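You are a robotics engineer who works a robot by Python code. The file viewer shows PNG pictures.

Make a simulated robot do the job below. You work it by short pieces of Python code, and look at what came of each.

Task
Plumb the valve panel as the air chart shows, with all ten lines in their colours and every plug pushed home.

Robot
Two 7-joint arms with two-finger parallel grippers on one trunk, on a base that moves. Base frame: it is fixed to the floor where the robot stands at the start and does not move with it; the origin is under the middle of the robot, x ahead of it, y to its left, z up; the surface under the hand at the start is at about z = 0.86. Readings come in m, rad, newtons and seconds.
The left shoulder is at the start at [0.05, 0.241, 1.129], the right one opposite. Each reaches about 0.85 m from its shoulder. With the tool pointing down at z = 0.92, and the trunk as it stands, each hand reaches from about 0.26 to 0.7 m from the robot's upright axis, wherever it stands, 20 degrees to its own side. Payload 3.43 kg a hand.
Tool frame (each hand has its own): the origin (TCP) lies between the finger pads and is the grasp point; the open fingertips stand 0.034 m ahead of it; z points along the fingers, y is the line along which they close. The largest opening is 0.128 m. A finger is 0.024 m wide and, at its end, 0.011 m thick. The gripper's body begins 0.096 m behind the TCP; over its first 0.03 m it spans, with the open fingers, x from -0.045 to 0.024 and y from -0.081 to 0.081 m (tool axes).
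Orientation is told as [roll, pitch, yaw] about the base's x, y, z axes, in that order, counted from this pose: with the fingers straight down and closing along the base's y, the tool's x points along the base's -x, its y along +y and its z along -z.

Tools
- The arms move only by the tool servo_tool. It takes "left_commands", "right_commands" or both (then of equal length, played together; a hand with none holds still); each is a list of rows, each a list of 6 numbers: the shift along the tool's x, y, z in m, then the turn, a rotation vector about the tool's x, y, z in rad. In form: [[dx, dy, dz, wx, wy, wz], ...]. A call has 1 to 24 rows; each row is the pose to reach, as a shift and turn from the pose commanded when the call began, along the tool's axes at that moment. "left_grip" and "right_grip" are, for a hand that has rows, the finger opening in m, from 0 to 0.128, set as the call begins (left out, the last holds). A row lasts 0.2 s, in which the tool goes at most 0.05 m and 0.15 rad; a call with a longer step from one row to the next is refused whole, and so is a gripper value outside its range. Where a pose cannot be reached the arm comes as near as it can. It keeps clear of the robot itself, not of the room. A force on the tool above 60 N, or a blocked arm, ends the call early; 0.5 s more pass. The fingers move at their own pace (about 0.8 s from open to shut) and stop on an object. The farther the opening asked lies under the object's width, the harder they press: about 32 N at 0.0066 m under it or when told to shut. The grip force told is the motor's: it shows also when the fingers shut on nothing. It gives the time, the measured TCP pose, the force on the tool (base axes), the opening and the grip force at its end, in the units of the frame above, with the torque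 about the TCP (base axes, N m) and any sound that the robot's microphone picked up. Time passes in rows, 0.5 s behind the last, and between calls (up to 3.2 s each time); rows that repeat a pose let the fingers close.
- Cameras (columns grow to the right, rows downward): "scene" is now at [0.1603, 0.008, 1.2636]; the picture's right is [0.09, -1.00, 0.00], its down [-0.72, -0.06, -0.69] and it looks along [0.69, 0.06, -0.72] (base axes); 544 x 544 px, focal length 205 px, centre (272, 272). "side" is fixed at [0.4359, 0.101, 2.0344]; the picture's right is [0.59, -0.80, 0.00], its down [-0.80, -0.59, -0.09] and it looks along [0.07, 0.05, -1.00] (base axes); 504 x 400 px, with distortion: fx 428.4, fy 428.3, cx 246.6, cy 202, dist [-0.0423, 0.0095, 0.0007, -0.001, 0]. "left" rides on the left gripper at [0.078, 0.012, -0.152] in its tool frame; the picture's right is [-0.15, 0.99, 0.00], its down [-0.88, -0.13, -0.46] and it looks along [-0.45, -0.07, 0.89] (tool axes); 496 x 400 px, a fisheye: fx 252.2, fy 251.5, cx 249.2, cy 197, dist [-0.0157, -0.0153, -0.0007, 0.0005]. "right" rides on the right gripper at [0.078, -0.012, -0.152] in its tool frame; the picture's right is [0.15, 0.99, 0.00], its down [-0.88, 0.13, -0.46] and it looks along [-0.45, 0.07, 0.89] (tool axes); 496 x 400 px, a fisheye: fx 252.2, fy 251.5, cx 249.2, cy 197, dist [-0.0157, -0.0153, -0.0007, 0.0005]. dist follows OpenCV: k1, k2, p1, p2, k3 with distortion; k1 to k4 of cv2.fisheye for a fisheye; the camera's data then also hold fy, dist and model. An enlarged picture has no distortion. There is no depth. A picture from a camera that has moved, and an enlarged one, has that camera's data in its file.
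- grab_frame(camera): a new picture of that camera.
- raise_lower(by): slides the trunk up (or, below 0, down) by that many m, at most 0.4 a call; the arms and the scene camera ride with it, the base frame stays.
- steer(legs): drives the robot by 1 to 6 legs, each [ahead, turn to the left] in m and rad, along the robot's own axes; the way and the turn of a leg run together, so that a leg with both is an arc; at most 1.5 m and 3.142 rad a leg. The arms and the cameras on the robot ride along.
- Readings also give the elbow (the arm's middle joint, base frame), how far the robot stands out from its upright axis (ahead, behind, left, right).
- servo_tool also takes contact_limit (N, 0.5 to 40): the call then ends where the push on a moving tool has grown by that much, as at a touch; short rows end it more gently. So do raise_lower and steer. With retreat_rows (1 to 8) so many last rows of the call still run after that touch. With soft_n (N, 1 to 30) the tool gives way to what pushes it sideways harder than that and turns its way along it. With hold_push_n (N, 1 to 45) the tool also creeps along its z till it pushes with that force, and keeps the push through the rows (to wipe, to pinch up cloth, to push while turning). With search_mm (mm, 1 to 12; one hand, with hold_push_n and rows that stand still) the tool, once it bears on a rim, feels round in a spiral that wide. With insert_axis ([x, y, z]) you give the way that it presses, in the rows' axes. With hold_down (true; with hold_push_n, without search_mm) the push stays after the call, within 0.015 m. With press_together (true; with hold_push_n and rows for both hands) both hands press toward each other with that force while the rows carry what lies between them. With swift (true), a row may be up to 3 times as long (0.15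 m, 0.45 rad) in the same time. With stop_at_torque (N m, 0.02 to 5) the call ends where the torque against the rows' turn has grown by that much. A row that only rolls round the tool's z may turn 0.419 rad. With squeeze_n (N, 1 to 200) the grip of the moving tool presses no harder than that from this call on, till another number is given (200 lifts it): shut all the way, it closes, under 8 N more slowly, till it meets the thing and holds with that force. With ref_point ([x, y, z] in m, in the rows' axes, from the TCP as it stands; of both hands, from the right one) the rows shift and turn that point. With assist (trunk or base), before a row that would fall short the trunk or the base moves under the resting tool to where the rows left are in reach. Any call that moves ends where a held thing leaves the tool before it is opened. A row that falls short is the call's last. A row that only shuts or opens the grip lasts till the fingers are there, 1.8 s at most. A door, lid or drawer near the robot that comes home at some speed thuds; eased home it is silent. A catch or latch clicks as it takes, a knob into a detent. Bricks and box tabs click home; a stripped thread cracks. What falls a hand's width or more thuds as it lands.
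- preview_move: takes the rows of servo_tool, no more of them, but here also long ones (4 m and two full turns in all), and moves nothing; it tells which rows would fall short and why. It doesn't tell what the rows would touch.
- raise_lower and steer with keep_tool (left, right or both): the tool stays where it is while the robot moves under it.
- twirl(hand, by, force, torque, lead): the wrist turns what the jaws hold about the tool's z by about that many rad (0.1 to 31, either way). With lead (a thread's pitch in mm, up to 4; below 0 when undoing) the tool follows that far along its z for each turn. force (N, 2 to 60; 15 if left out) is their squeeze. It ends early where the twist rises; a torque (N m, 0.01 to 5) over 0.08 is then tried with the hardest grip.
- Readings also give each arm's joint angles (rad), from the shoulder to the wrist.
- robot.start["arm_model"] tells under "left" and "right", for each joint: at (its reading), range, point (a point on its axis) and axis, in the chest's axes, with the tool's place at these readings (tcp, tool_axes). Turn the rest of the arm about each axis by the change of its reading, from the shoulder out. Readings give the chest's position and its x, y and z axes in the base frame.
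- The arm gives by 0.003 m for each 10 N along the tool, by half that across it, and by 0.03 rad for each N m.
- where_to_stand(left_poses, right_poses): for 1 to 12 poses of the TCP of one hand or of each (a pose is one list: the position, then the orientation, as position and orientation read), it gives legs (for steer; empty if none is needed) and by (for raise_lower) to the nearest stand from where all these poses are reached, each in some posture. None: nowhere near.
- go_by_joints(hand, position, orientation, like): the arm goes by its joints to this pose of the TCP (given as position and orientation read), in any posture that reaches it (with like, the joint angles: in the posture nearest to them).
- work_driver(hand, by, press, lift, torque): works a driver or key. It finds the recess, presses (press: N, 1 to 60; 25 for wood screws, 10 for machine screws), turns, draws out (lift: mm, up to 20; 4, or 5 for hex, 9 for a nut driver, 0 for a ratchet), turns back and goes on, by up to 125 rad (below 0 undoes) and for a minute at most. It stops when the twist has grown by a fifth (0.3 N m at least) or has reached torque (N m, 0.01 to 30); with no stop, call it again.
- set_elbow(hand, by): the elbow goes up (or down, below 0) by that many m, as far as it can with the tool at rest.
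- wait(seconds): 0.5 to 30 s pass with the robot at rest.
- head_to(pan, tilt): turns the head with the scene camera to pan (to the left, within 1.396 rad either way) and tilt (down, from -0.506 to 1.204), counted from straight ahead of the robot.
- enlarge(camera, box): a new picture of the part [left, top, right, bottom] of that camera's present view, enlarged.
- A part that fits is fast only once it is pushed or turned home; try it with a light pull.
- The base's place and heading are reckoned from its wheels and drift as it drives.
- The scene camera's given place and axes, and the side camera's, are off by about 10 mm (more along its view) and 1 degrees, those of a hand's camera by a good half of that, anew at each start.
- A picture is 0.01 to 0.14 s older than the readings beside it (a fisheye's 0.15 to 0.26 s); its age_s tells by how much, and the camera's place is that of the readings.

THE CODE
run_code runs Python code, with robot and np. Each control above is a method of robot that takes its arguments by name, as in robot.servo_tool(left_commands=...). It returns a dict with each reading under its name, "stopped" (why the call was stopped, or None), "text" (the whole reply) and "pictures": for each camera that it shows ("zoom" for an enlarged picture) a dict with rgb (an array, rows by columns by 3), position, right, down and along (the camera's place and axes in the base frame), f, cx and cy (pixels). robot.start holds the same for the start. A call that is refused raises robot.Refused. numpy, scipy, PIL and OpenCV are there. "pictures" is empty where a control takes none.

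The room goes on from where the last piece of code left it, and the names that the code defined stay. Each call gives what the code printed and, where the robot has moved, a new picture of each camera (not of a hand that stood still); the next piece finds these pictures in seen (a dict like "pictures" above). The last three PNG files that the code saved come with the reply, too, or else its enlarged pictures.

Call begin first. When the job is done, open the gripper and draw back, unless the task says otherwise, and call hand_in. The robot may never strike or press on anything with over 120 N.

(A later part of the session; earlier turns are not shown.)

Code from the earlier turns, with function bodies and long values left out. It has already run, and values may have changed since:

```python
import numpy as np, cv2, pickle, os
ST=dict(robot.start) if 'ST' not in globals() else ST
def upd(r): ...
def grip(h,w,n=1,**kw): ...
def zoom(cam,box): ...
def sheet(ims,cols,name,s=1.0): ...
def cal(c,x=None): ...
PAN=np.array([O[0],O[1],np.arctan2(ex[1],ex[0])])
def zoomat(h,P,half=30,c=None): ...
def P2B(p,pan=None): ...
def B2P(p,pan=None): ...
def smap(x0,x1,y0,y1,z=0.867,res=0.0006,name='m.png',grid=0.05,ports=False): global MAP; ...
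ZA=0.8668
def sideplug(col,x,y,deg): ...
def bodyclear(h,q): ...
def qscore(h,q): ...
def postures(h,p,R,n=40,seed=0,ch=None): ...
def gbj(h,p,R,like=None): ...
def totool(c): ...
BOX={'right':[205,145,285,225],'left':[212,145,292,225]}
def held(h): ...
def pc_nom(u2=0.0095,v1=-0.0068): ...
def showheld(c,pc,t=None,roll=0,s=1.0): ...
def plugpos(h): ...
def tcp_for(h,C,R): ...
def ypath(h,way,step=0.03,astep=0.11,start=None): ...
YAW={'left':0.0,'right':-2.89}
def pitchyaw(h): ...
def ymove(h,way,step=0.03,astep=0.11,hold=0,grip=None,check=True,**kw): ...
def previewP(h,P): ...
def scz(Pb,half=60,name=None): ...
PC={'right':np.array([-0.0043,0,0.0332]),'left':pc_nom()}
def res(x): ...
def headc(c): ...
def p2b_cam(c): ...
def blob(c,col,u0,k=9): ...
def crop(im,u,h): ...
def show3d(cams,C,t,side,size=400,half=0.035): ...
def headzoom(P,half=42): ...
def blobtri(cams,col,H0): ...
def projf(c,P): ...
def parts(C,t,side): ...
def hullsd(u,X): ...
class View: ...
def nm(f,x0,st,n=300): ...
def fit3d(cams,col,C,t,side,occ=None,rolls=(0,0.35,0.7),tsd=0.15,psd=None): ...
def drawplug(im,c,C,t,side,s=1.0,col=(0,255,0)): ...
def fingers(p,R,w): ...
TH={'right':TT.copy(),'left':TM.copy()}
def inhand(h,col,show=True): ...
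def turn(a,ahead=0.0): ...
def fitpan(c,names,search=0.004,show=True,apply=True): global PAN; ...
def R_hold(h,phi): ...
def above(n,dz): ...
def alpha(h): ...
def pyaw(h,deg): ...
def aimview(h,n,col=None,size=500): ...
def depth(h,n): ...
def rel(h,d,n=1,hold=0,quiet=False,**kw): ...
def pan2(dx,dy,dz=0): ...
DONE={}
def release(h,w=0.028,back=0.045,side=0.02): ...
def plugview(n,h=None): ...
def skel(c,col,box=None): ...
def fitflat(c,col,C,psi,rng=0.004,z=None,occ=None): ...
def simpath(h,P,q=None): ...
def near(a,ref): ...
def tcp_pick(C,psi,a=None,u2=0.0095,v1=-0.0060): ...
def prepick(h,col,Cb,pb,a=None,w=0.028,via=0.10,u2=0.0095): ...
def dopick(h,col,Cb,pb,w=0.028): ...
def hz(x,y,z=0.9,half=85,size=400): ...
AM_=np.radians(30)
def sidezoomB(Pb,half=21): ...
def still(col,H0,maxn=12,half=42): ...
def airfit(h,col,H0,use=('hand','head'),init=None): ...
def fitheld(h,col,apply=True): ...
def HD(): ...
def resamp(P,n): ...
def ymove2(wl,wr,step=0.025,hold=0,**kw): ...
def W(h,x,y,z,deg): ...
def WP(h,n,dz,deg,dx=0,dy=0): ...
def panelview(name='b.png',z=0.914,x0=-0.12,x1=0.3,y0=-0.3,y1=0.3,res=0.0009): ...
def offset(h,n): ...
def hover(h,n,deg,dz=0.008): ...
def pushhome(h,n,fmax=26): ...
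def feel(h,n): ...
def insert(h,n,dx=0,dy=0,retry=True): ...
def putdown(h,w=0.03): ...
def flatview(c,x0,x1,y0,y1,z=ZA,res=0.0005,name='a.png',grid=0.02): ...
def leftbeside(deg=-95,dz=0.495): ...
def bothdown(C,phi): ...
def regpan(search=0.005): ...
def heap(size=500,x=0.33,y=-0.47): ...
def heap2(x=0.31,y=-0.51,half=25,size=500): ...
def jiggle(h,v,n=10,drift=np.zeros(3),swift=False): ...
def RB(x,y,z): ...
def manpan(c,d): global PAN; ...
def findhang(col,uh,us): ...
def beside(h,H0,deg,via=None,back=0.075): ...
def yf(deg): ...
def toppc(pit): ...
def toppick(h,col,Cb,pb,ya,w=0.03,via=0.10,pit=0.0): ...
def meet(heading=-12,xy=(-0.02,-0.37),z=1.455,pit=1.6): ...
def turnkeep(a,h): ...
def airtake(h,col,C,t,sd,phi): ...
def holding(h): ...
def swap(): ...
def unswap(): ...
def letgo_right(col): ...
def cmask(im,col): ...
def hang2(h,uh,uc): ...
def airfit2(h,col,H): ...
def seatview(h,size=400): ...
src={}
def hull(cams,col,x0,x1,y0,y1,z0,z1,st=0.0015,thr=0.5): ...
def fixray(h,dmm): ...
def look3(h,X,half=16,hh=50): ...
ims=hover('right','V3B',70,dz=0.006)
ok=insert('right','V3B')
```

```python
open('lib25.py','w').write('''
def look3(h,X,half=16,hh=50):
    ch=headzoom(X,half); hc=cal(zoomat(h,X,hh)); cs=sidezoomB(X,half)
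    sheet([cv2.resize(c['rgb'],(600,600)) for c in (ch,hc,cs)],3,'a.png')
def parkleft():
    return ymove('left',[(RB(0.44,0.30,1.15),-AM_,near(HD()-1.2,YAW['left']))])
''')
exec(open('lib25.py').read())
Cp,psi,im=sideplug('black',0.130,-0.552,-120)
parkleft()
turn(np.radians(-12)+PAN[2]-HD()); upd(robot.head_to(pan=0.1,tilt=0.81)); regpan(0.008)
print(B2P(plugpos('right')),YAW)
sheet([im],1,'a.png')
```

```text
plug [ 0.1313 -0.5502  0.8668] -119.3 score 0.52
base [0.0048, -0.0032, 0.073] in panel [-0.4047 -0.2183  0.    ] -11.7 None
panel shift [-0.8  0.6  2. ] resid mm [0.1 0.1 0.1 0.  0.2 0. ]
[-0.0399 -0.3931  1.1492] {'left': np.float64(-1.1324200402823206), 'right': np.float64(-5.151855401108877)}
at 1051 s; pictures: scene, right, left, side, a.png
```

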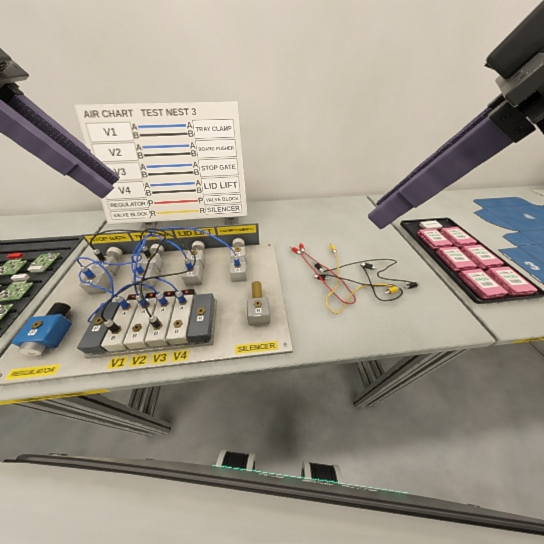

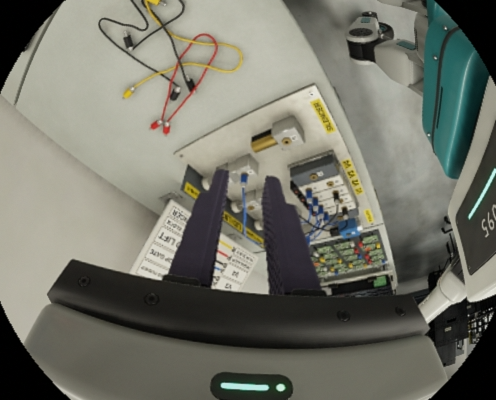

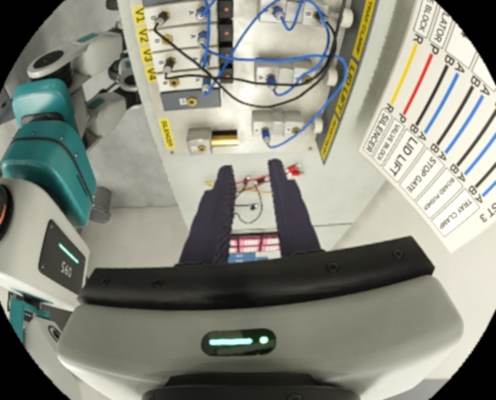

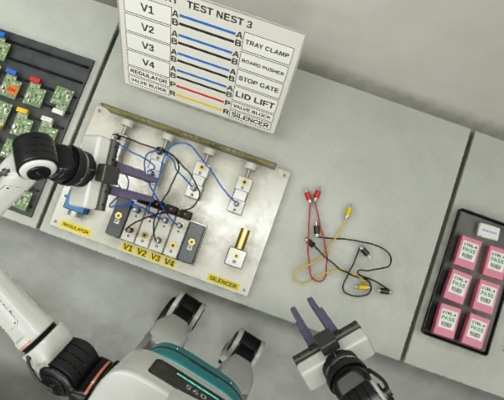

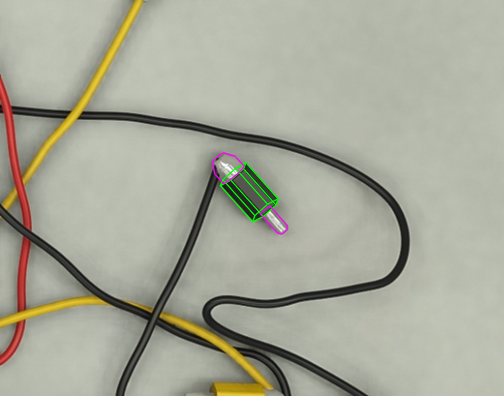

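```python
s=src['toppick'][1].replace("pit=0.0):","pit=0.0,sh=0.0):").replace("PC[h]=toppc(pit)","PC[h]=toppc(pit)-[sh,0,0]")
open('lib25.py','a').write('\n'+s+'\n'); exec(s)
Cb=P2B(Cp); pb=psi+PAN[2]; ya=near(pb+np.pi,-5.3); print(ya)
ymove('right',[(P2B([0.08,-0.50,1.08]),-0.2,ya)])
ims=toppick('right','black',Cb,pb,ya,w=0.024,sh=0.003)
sheet((ims or [])+[cv2.resize(zoom('right',BOX['right'])['rgb'],(400,400)),hz(0.13,-0.55,0.87,25,400)],3,'a.png')
```

```text
-4.944728435140177
hand fit [1.4 0.1 0. ] -0.4 score 1.09
touch True 4.1 mm
width 0.0146
at 1059 s; pictures: scene, right, side, a.png
```

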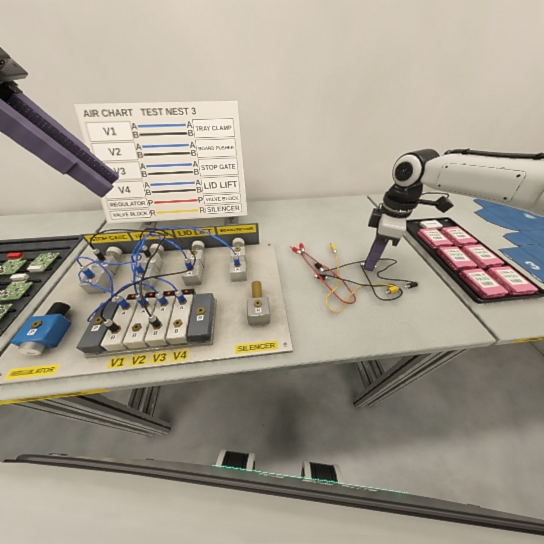

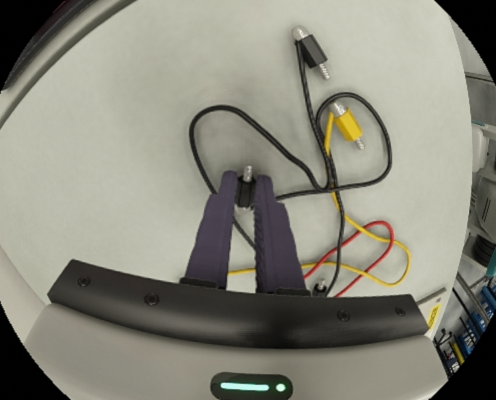

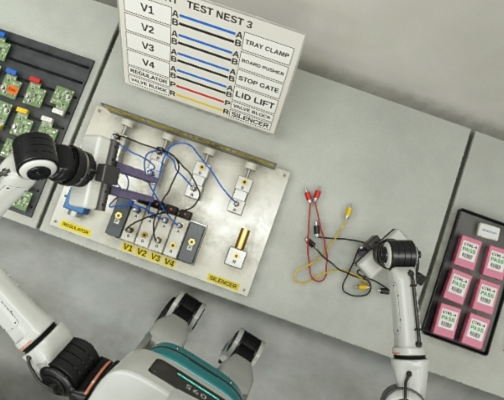

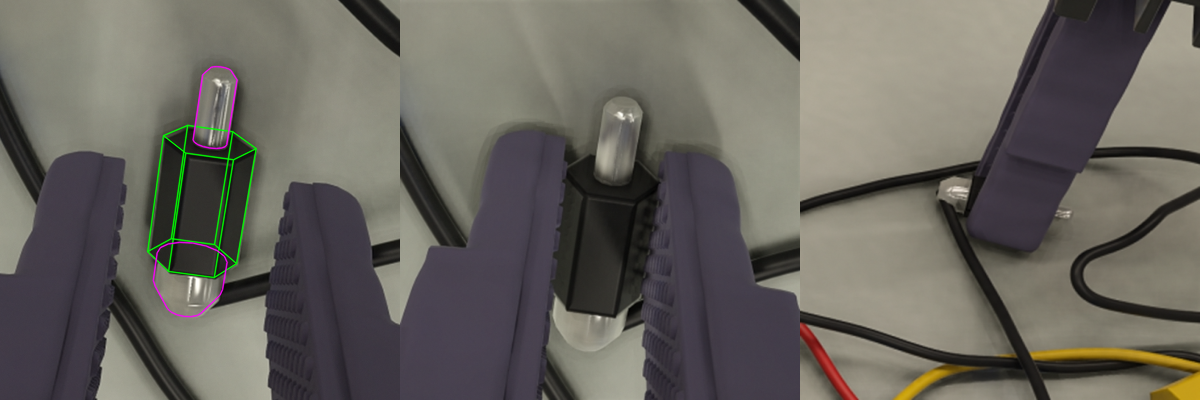

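```python
grip('right',0.018,3)
r=rel('right',[0,0,-0.008],8,quiet=True,contact_limit=2.5); z=plugpos('right')[2]-ZA; print('touch',bool(r['stopped']),'%.1f mm'%(z*1000))
rel('right',[0,0,0.0006],1); grip('right',0.0,6); print(ST['right_gripper_width'])
rel('right',[0,0,0.02],4,1)
sheet([cv2.resize(zoom('right',BOX['right'])['rgb'],(400,400)),hz(0.13,-0.55,0.87,25,400)],2,'a.png')
```

```text
touch True 3.4 mm
0.0145
at 1065 s; pictures: scene, right, side, a.png
```

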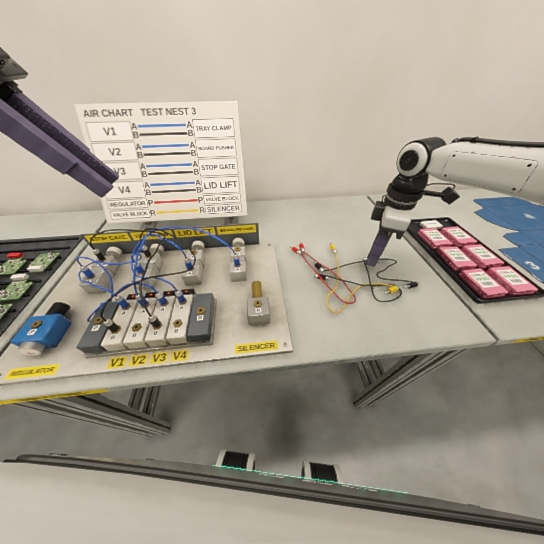

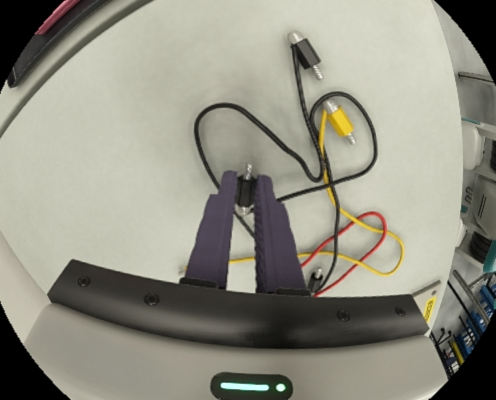

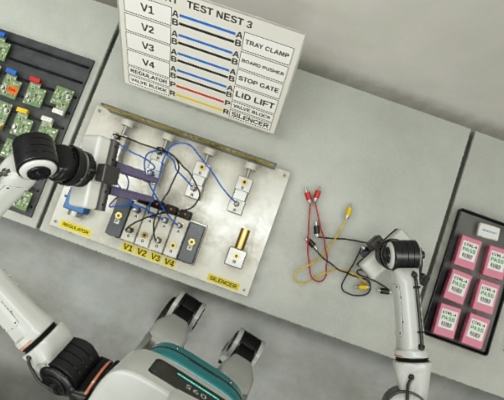

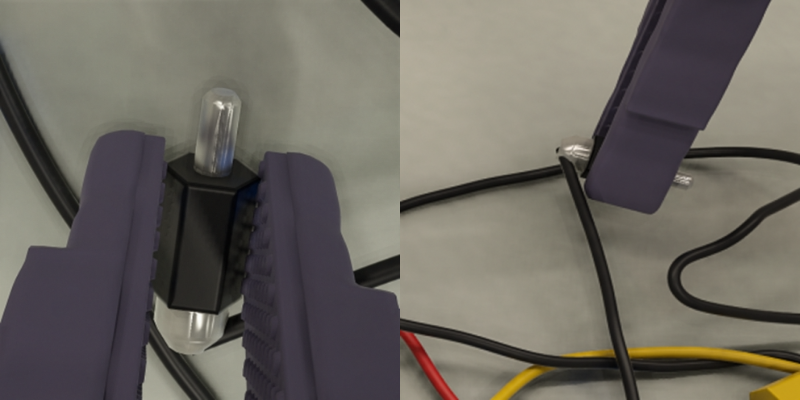

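```python
ims=[]
for (x,y,z,pit,dg) in [(0.07,-0.57,1.02,0.2,-110),(0.05,-0.58,1.16,0.7,-70),(0.05,-0.53,1.27,1.2,-25)]:
    r=ymove('right',[(P2B([x,y,z]),pit,yf(dg))],step=0.015,contact_limit=6,hold=2)
    ims.append(hz(0.10,-0.50,0.92,60,600))
    if r is None or r['stopped']: break
print(holding('right')); sheet(ims,3,'a.png')
```

```text
True
at 1082 s; pictures: scene, right, side, a.png
```

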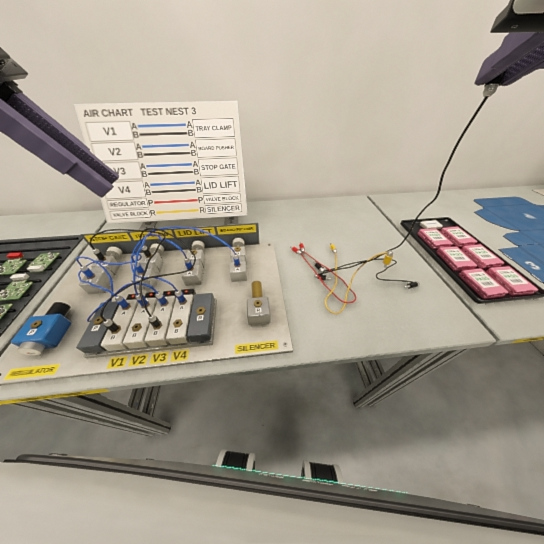

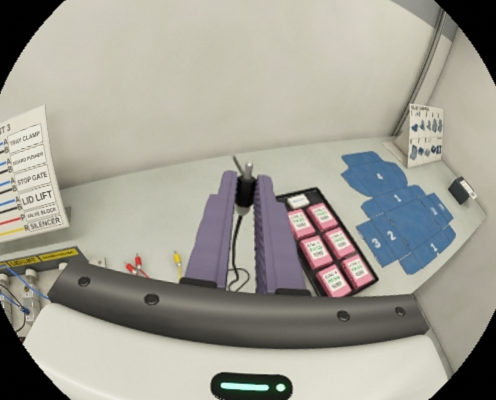

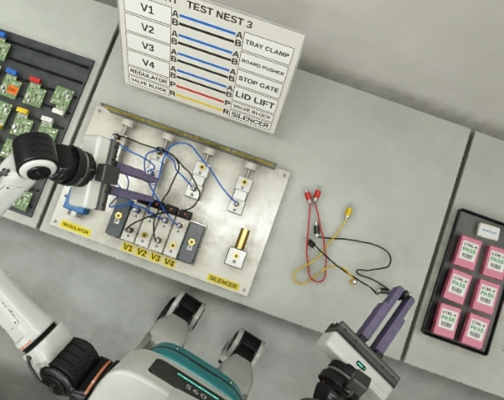

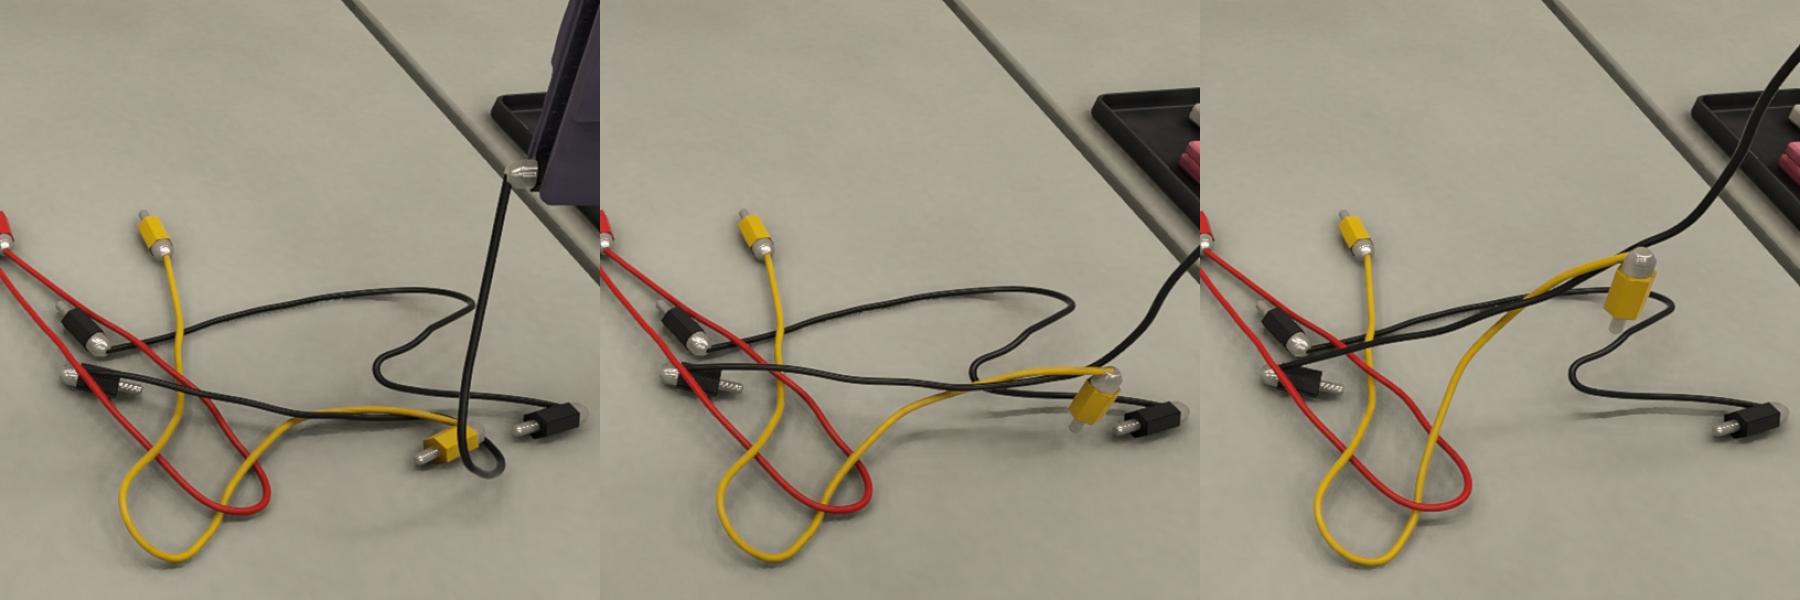

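```python
ims=[]
for (x,y,z,pit,dg) in [(0.08,-0.46,1.32,1.4,-5),(0.10,-0.44,1.37,1.5,5)]:
    r=ymove('right',[(P2B([x,y,z]),pit,yf(dg))],step=0.012,contact_limit=6,hold=3)
    ims.append(hz(0.10,-0.47,0.94,60,600))
    if r is None or r['stopped']: break
print(holding('right')); sheet(ims,3,'a.png')
```

```text
True
at 1091 s; pictures: scene, right, side, a.png
```

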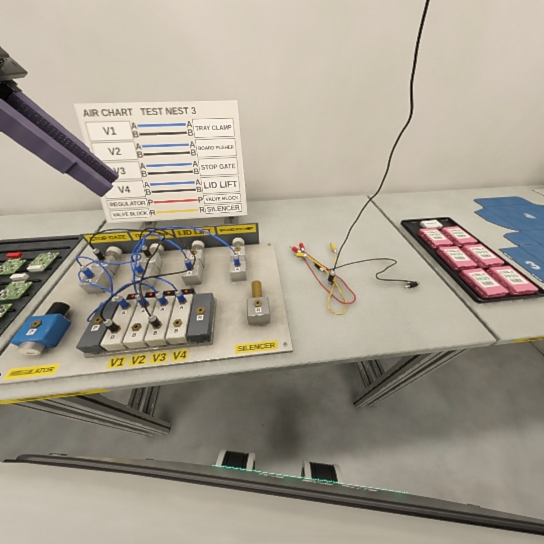

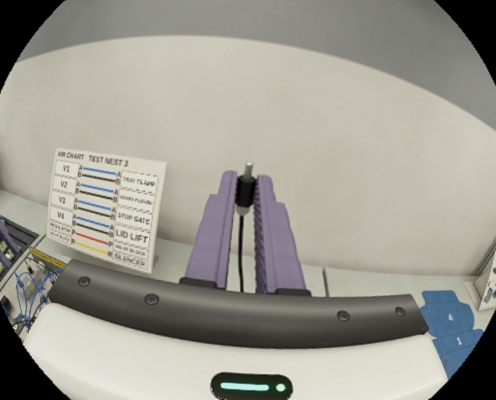

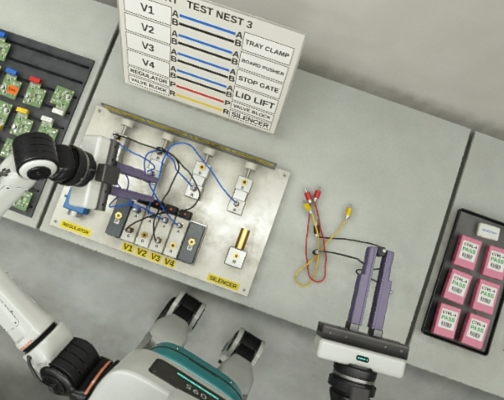

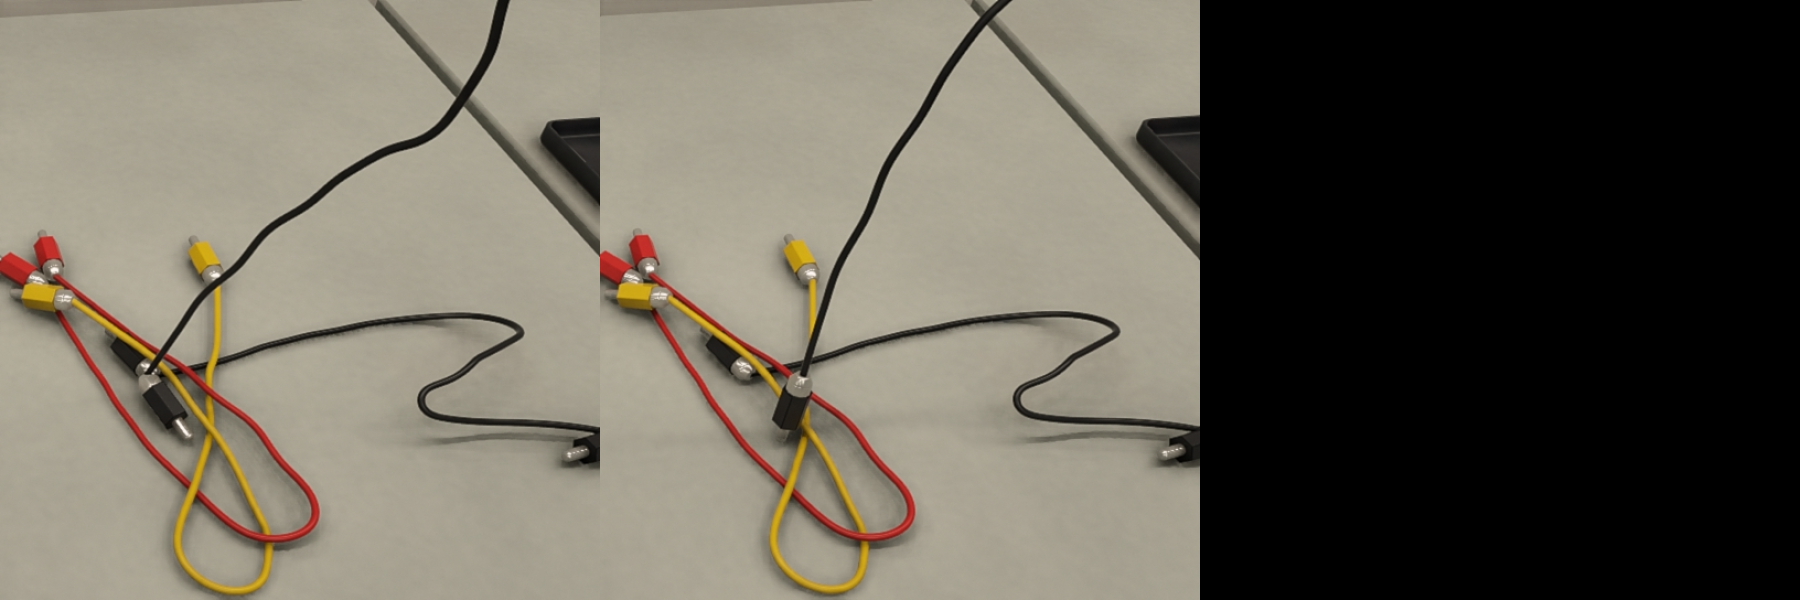

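```python
ymove('right',[(P2B([0.10,-0.44,1.45]),1.55,yf(5))],step=0.012,contact_limit=6)
H0=meet()
phi=beside('left',H0,-75,[P2B([0,-0.05,1.14]),H0+pan2(0,100,110)],back=0.085); print(phi)
still('black',H0)
C,t,sd,ims=airfit('left','black',H0); sheet(ims,2,'a.png')
```

```text
panel shift [-0.1 -0.   0.3] resid mm [0.1 0.  0.  0.  0.2 0.1]
-1.2369969389957471
still after 3 [0. 0.]
hang [ 0.4311 -0.0506  0.9659] [-0.0078 -0.3813  0.9659] tilt [0.7 0.8] score 0.78 blob err [array([-5.3, -4.7]), array([ 1.3, -5.4])]
at 1112 s; pictures: scene, right, left, side, a.png
```

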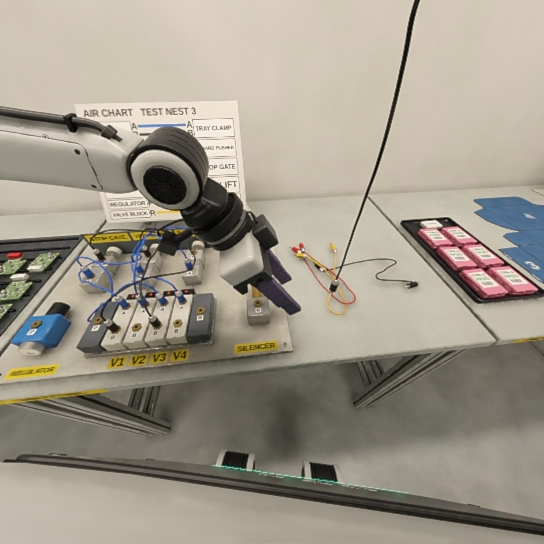

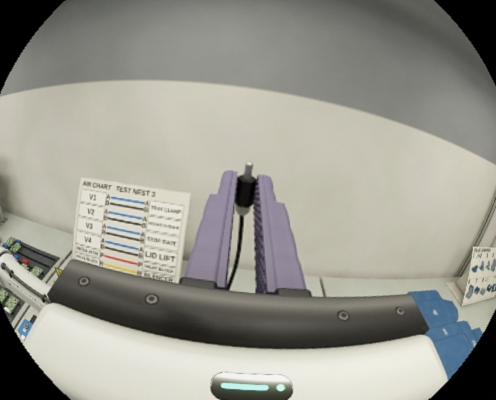

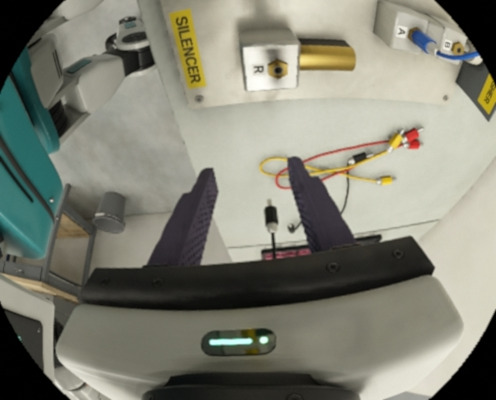

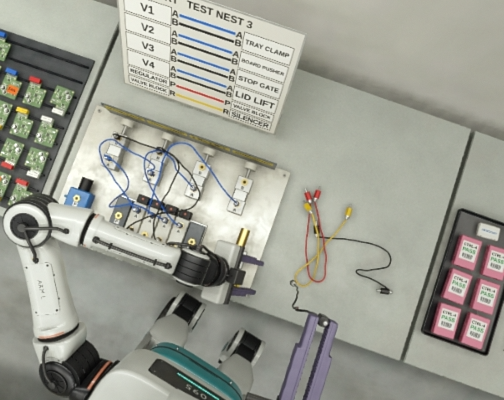

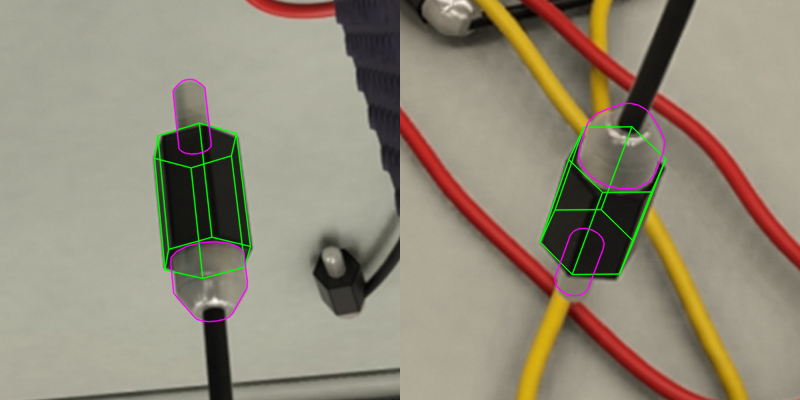

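```python
ims=airtake('left','black',C,t,sd,phi); print(holding('left'),ST['left_gripper_width'],PC['left'],TH['left']); sheet(ims+[seatview('left')],3,'b.png')
if holding('left'):
    r=swap(); print(r and r['stopped'])
    if r and not r['stopped'] and holding('left'):
        C,t,sd,ims,phi=letgo_right('black'); sheet(ims,2,'a.png')
```

```text
between fingers: off [-0.9  0.8 -0.5] moved [-0.2 -0.7  0.8] score 0.76
width 0.0139
held: along -0.7 mm, across 0.3 mm, score 0.79
True 0.0139 [0.0018 0.     0.0293] [0.4937 0.     0.8696]
None
still after 3 [0.1 0. ]
hang [ 0.457  -0.0238  0.9692] [ 0.0245 -0.3627  0.9692] tilt [-2.   2.9] score -0.33 blob err [array([-46.7,  45.7]), array([12.4, 42.9])]
at 1138 s; pictures: scene, right, left, side, b.png, a.png
```

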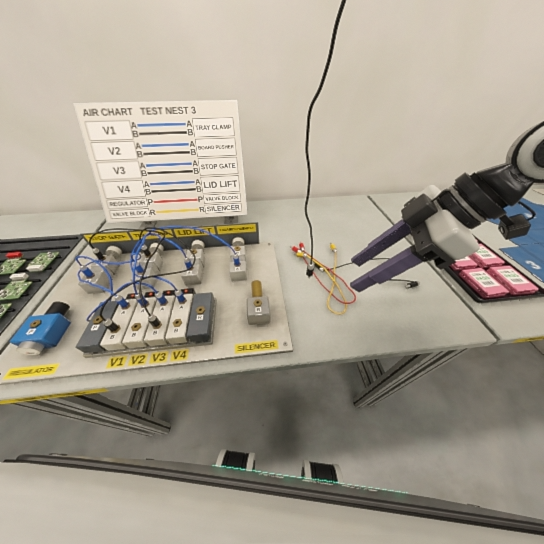

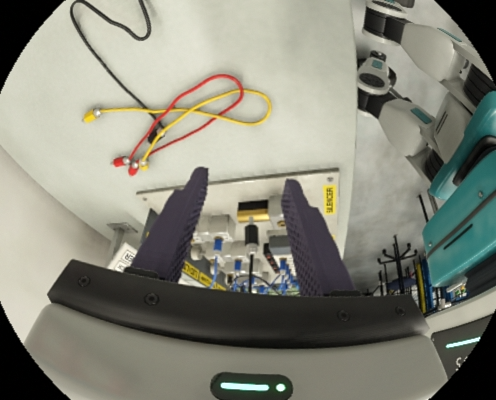

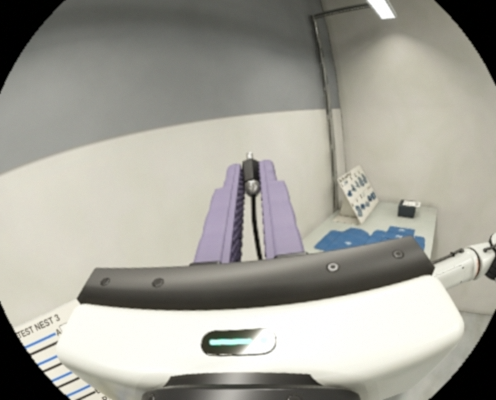

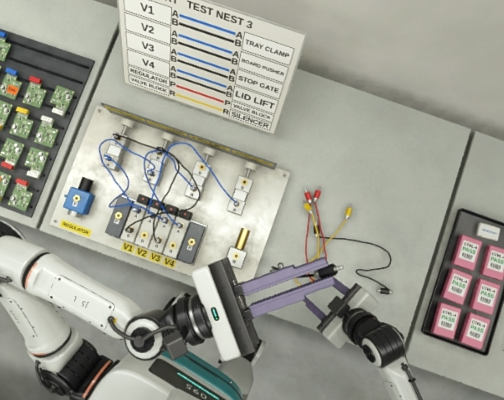

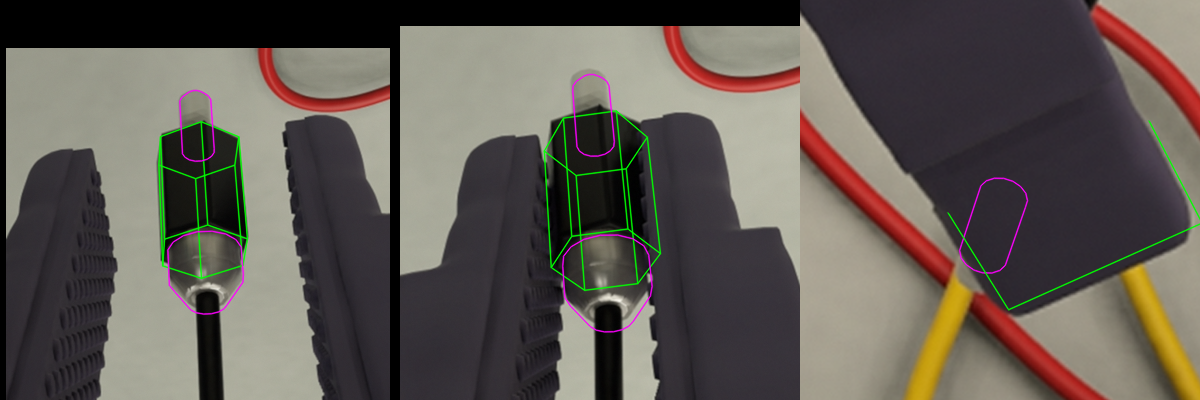

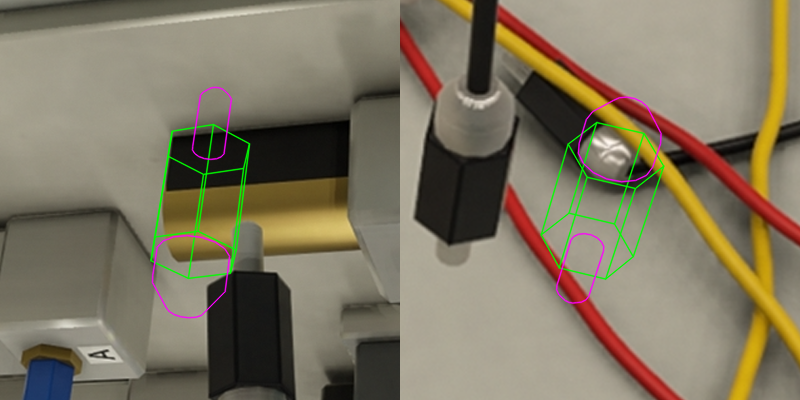

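```python
H=hang2('right',(310,270),(251,234)); print(B2P(H)); still('black',H,half=12)
C,t,sd,ims=airfit2('right','black',H); sheet(ims,2,'a.png')
```

```text
[ 0.0231 -0.3372  0.9821]
still after 3 [0. 0.]
hang [ 0.0215 -0.3364  0.984 ] tilt [ 3.8 -1. ] score 0.77 [-1.8  0.2  2. ]
at 1141 s; pictures: scene, side, a.png
```

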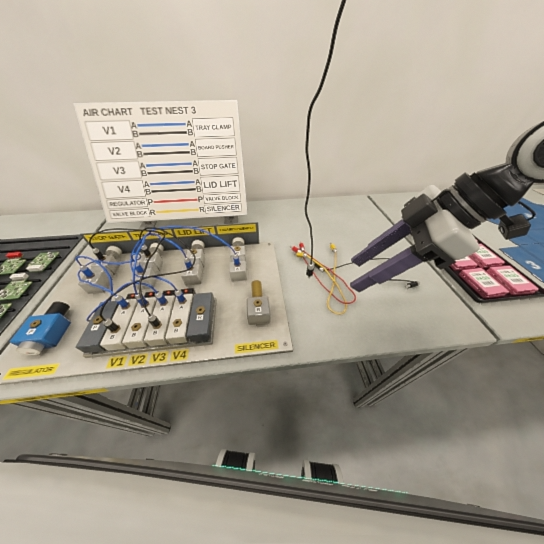

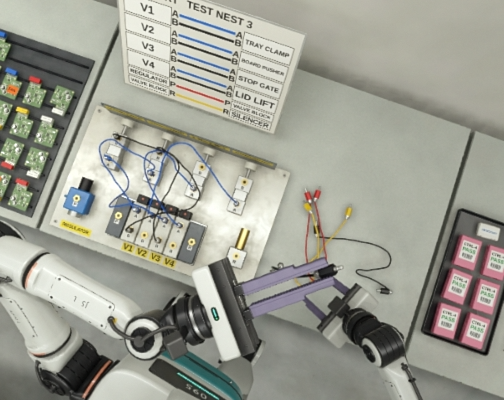

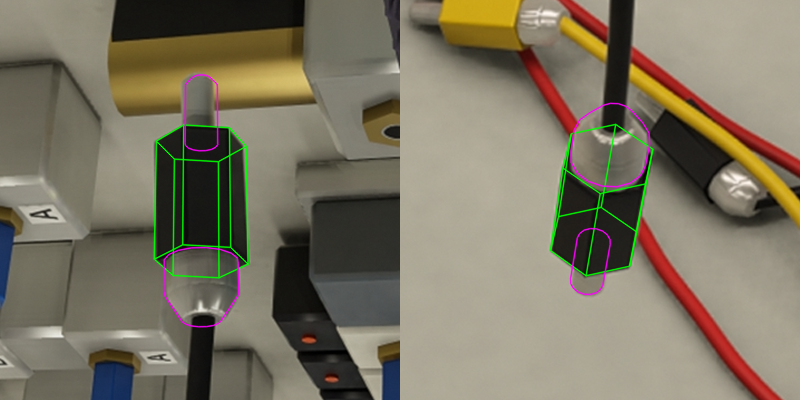

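```python
ims=airtake('right','black',C,t,sd,phi); print(holding('right'),ST['right_gripper_width'],PC['right'],TH['right']); sheet(ims+[seatview('right')],3,'a.png')
if holding('right'):
    r=unswap(); print(r and r['stopped'],holding('left'),holding('right'))
    PC['left']=PC['left']+0.0008*TH['left']; PC['right']=PC['right']+0.0004*TH['right']
    turn(np.radians(10)+PAN[2]-HD()); upd(robot.head_to(pan=0.0,tilt=0.81)); regpan(0.008)
    for d in (-15,-25,-35):
        print(d,previewP('left',ypath('left',[W('left',-0.05,0.03,1.04,d),WP('left','V2B',-0.014,d)],0.03,0.11)))
    for d in (50,70,90):
        print(d,previewP('right',ypath('right',[W('right',0.19,-0.2,1.04,d),WP('right','BPB',-0.014,d)],0.03,0.11)))
    sheet([hz(0.17,-0.12,0.95,40,600),hz(0.0,0.0,0.93,45,600)],2,'b.png')
```

```text
between fingers: off [-1.5  0.9  0.5] moved [-0.9  0.2  0.3] score 0.83
width 0.0148
held: along -2.0 mm, across -0.1 mm, score 0.89
True 0.0148 [0.0008 0.     0.0283] [0.4883 0.     0.8727]
None True True
base [0.0025, 0.0023, 0.452] in panel [-0.4052 -0.2123  0.    ] 9.9 None
panel shift [ 1.3 -1.1 -3.6] resid mm [0.1 0.1 0.1 0.1 0.  0.7 0.1]
-15 None
-25 None
-35 None
50 None
70 None
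90 None
at 1157 s; pictures: scene, right, left, side, a.png, b.png
```

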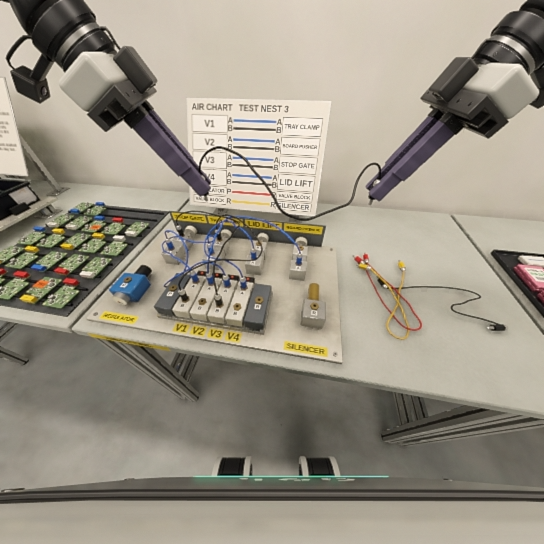

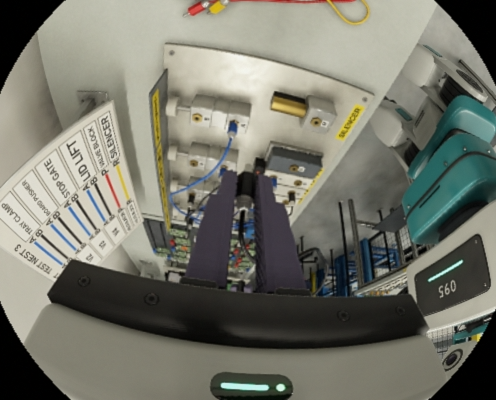

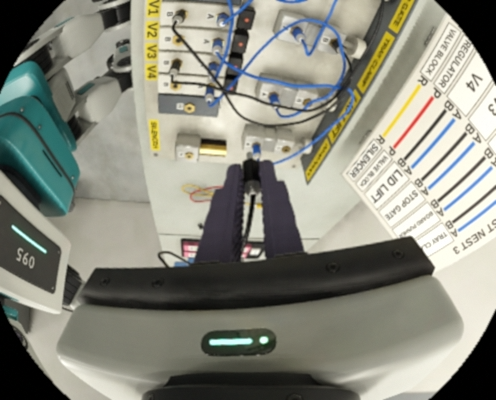

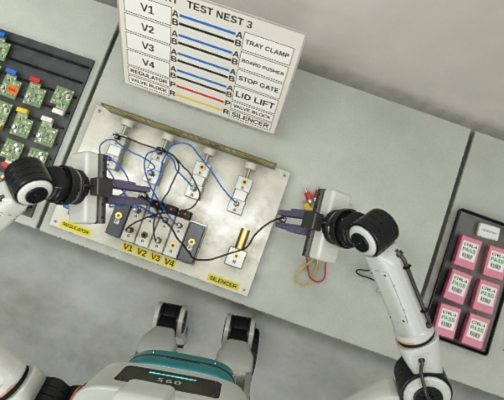

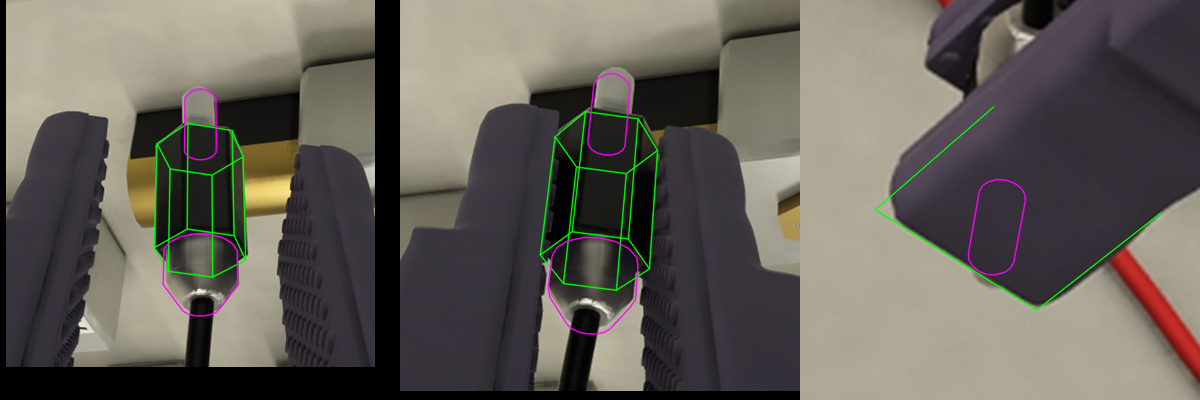

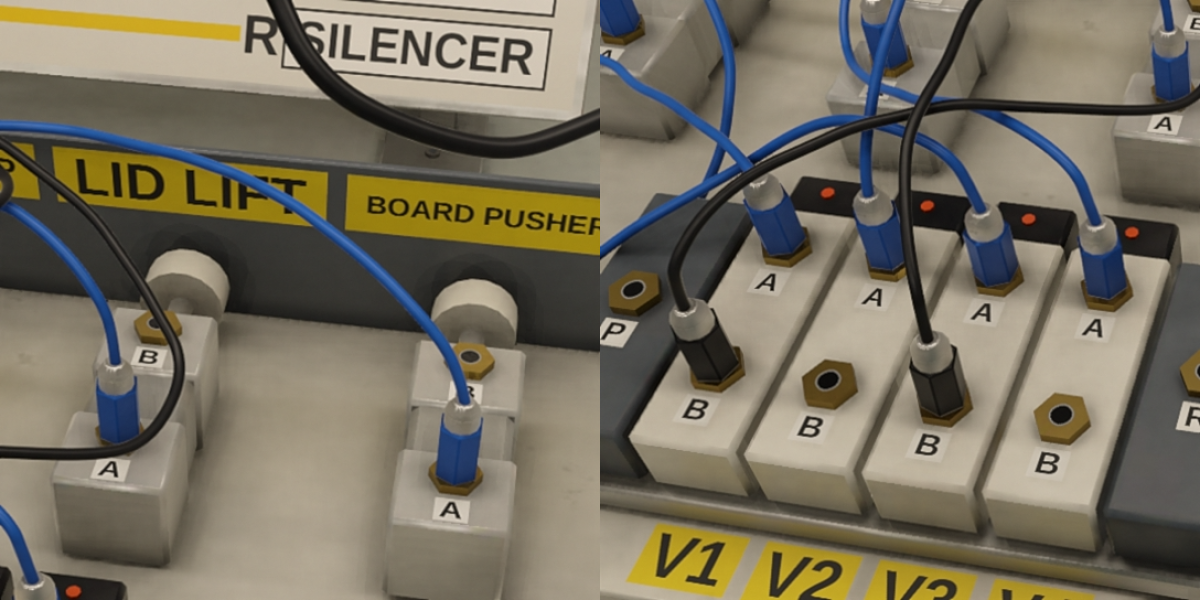

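```python
PC['right']=PC['right']+0.0004*TH['right']
r=ymove2([W('left',-0.01,0.04,1.11,-40)],[WP('right','BPB',0.07,75,0,-10)])
ims=hover('right','BPB',75,dz=0.005)
sheet(ims+[seatview('right',400)],3,'a.png')
```

```text
offset [ 0.2 -0.6  3.6] port seen off [-0.  0.]
offset [0.2 0.3 3.7] port seen off [-0.9  0.5]
right BPB tip-port mm (panel axes) [-0.8  0.6  3.8] tilt deg [0.  0.2]
at 1161 s; pictures: scene, right, left, side, a.png
```

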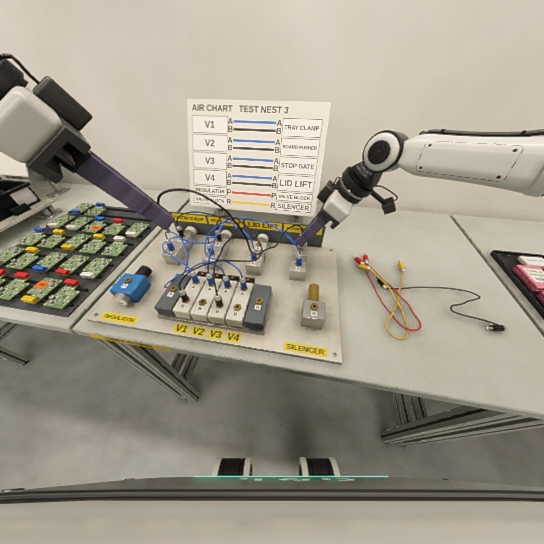

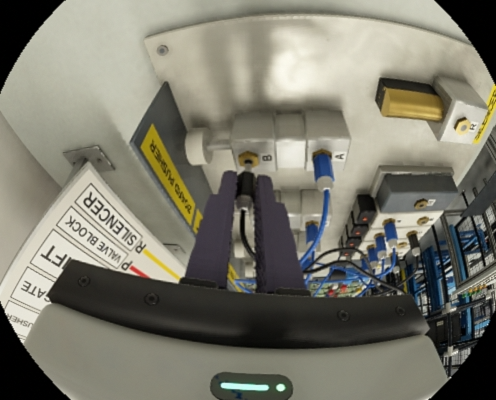

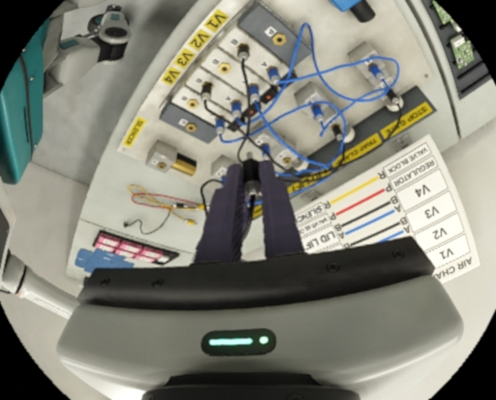

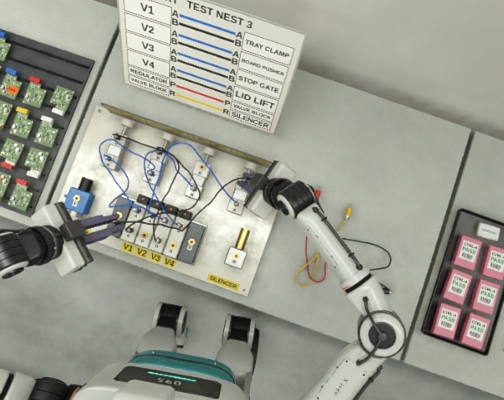

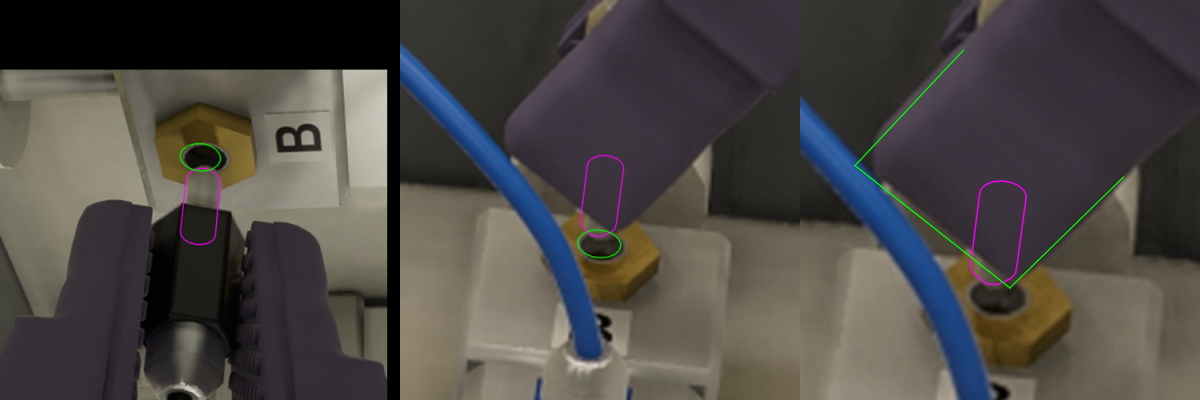

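```python
ok=insert('right','BPB'); print(ok)
ims=plugview('BPB','right')
if ok:
    release('right',0.028); rel('right',pan2(-20,-60,110),6)
    r=ymove('left',[W('left',-0.06,0.033,1.03,-20),WP('left','V2B',0.02,-20,-20,7)],step=0.015,contact_limit=6)
    ims+=hover('left','V2B',-20,dz=0.005) or []
sheet(ims+[seatview('left',400)],3,'a.png')
```

```text
first stop: depth 3.6 stopped None [0.4, 0.0, 1.2]
push: depth 8.3 free None [ 0.  -1.5 11.6]
push: depth 13.3 free snap [ 0.7 -2.2 13.9]
eased [-1.3  1.3 -0.4] depth 13.3; pull [ 1.7  5.1 -5.3] depth 13.4
True
offset [0.7 0.3 4.7] port seen off [ 0.4 -0.8]
offset [0.5 0.7 4.6] port seen off [ 0.4 -1.2]
offset [-0.9 -0.3  4.6] port seen off [-0.6 -0.7]
left V2B tip-port mm (panel axes) [-0.  -0.5  5. ] tilt deg [-0.4 -0.1]
at 1187 s; pictures: scene, right, left, side, a.png
```

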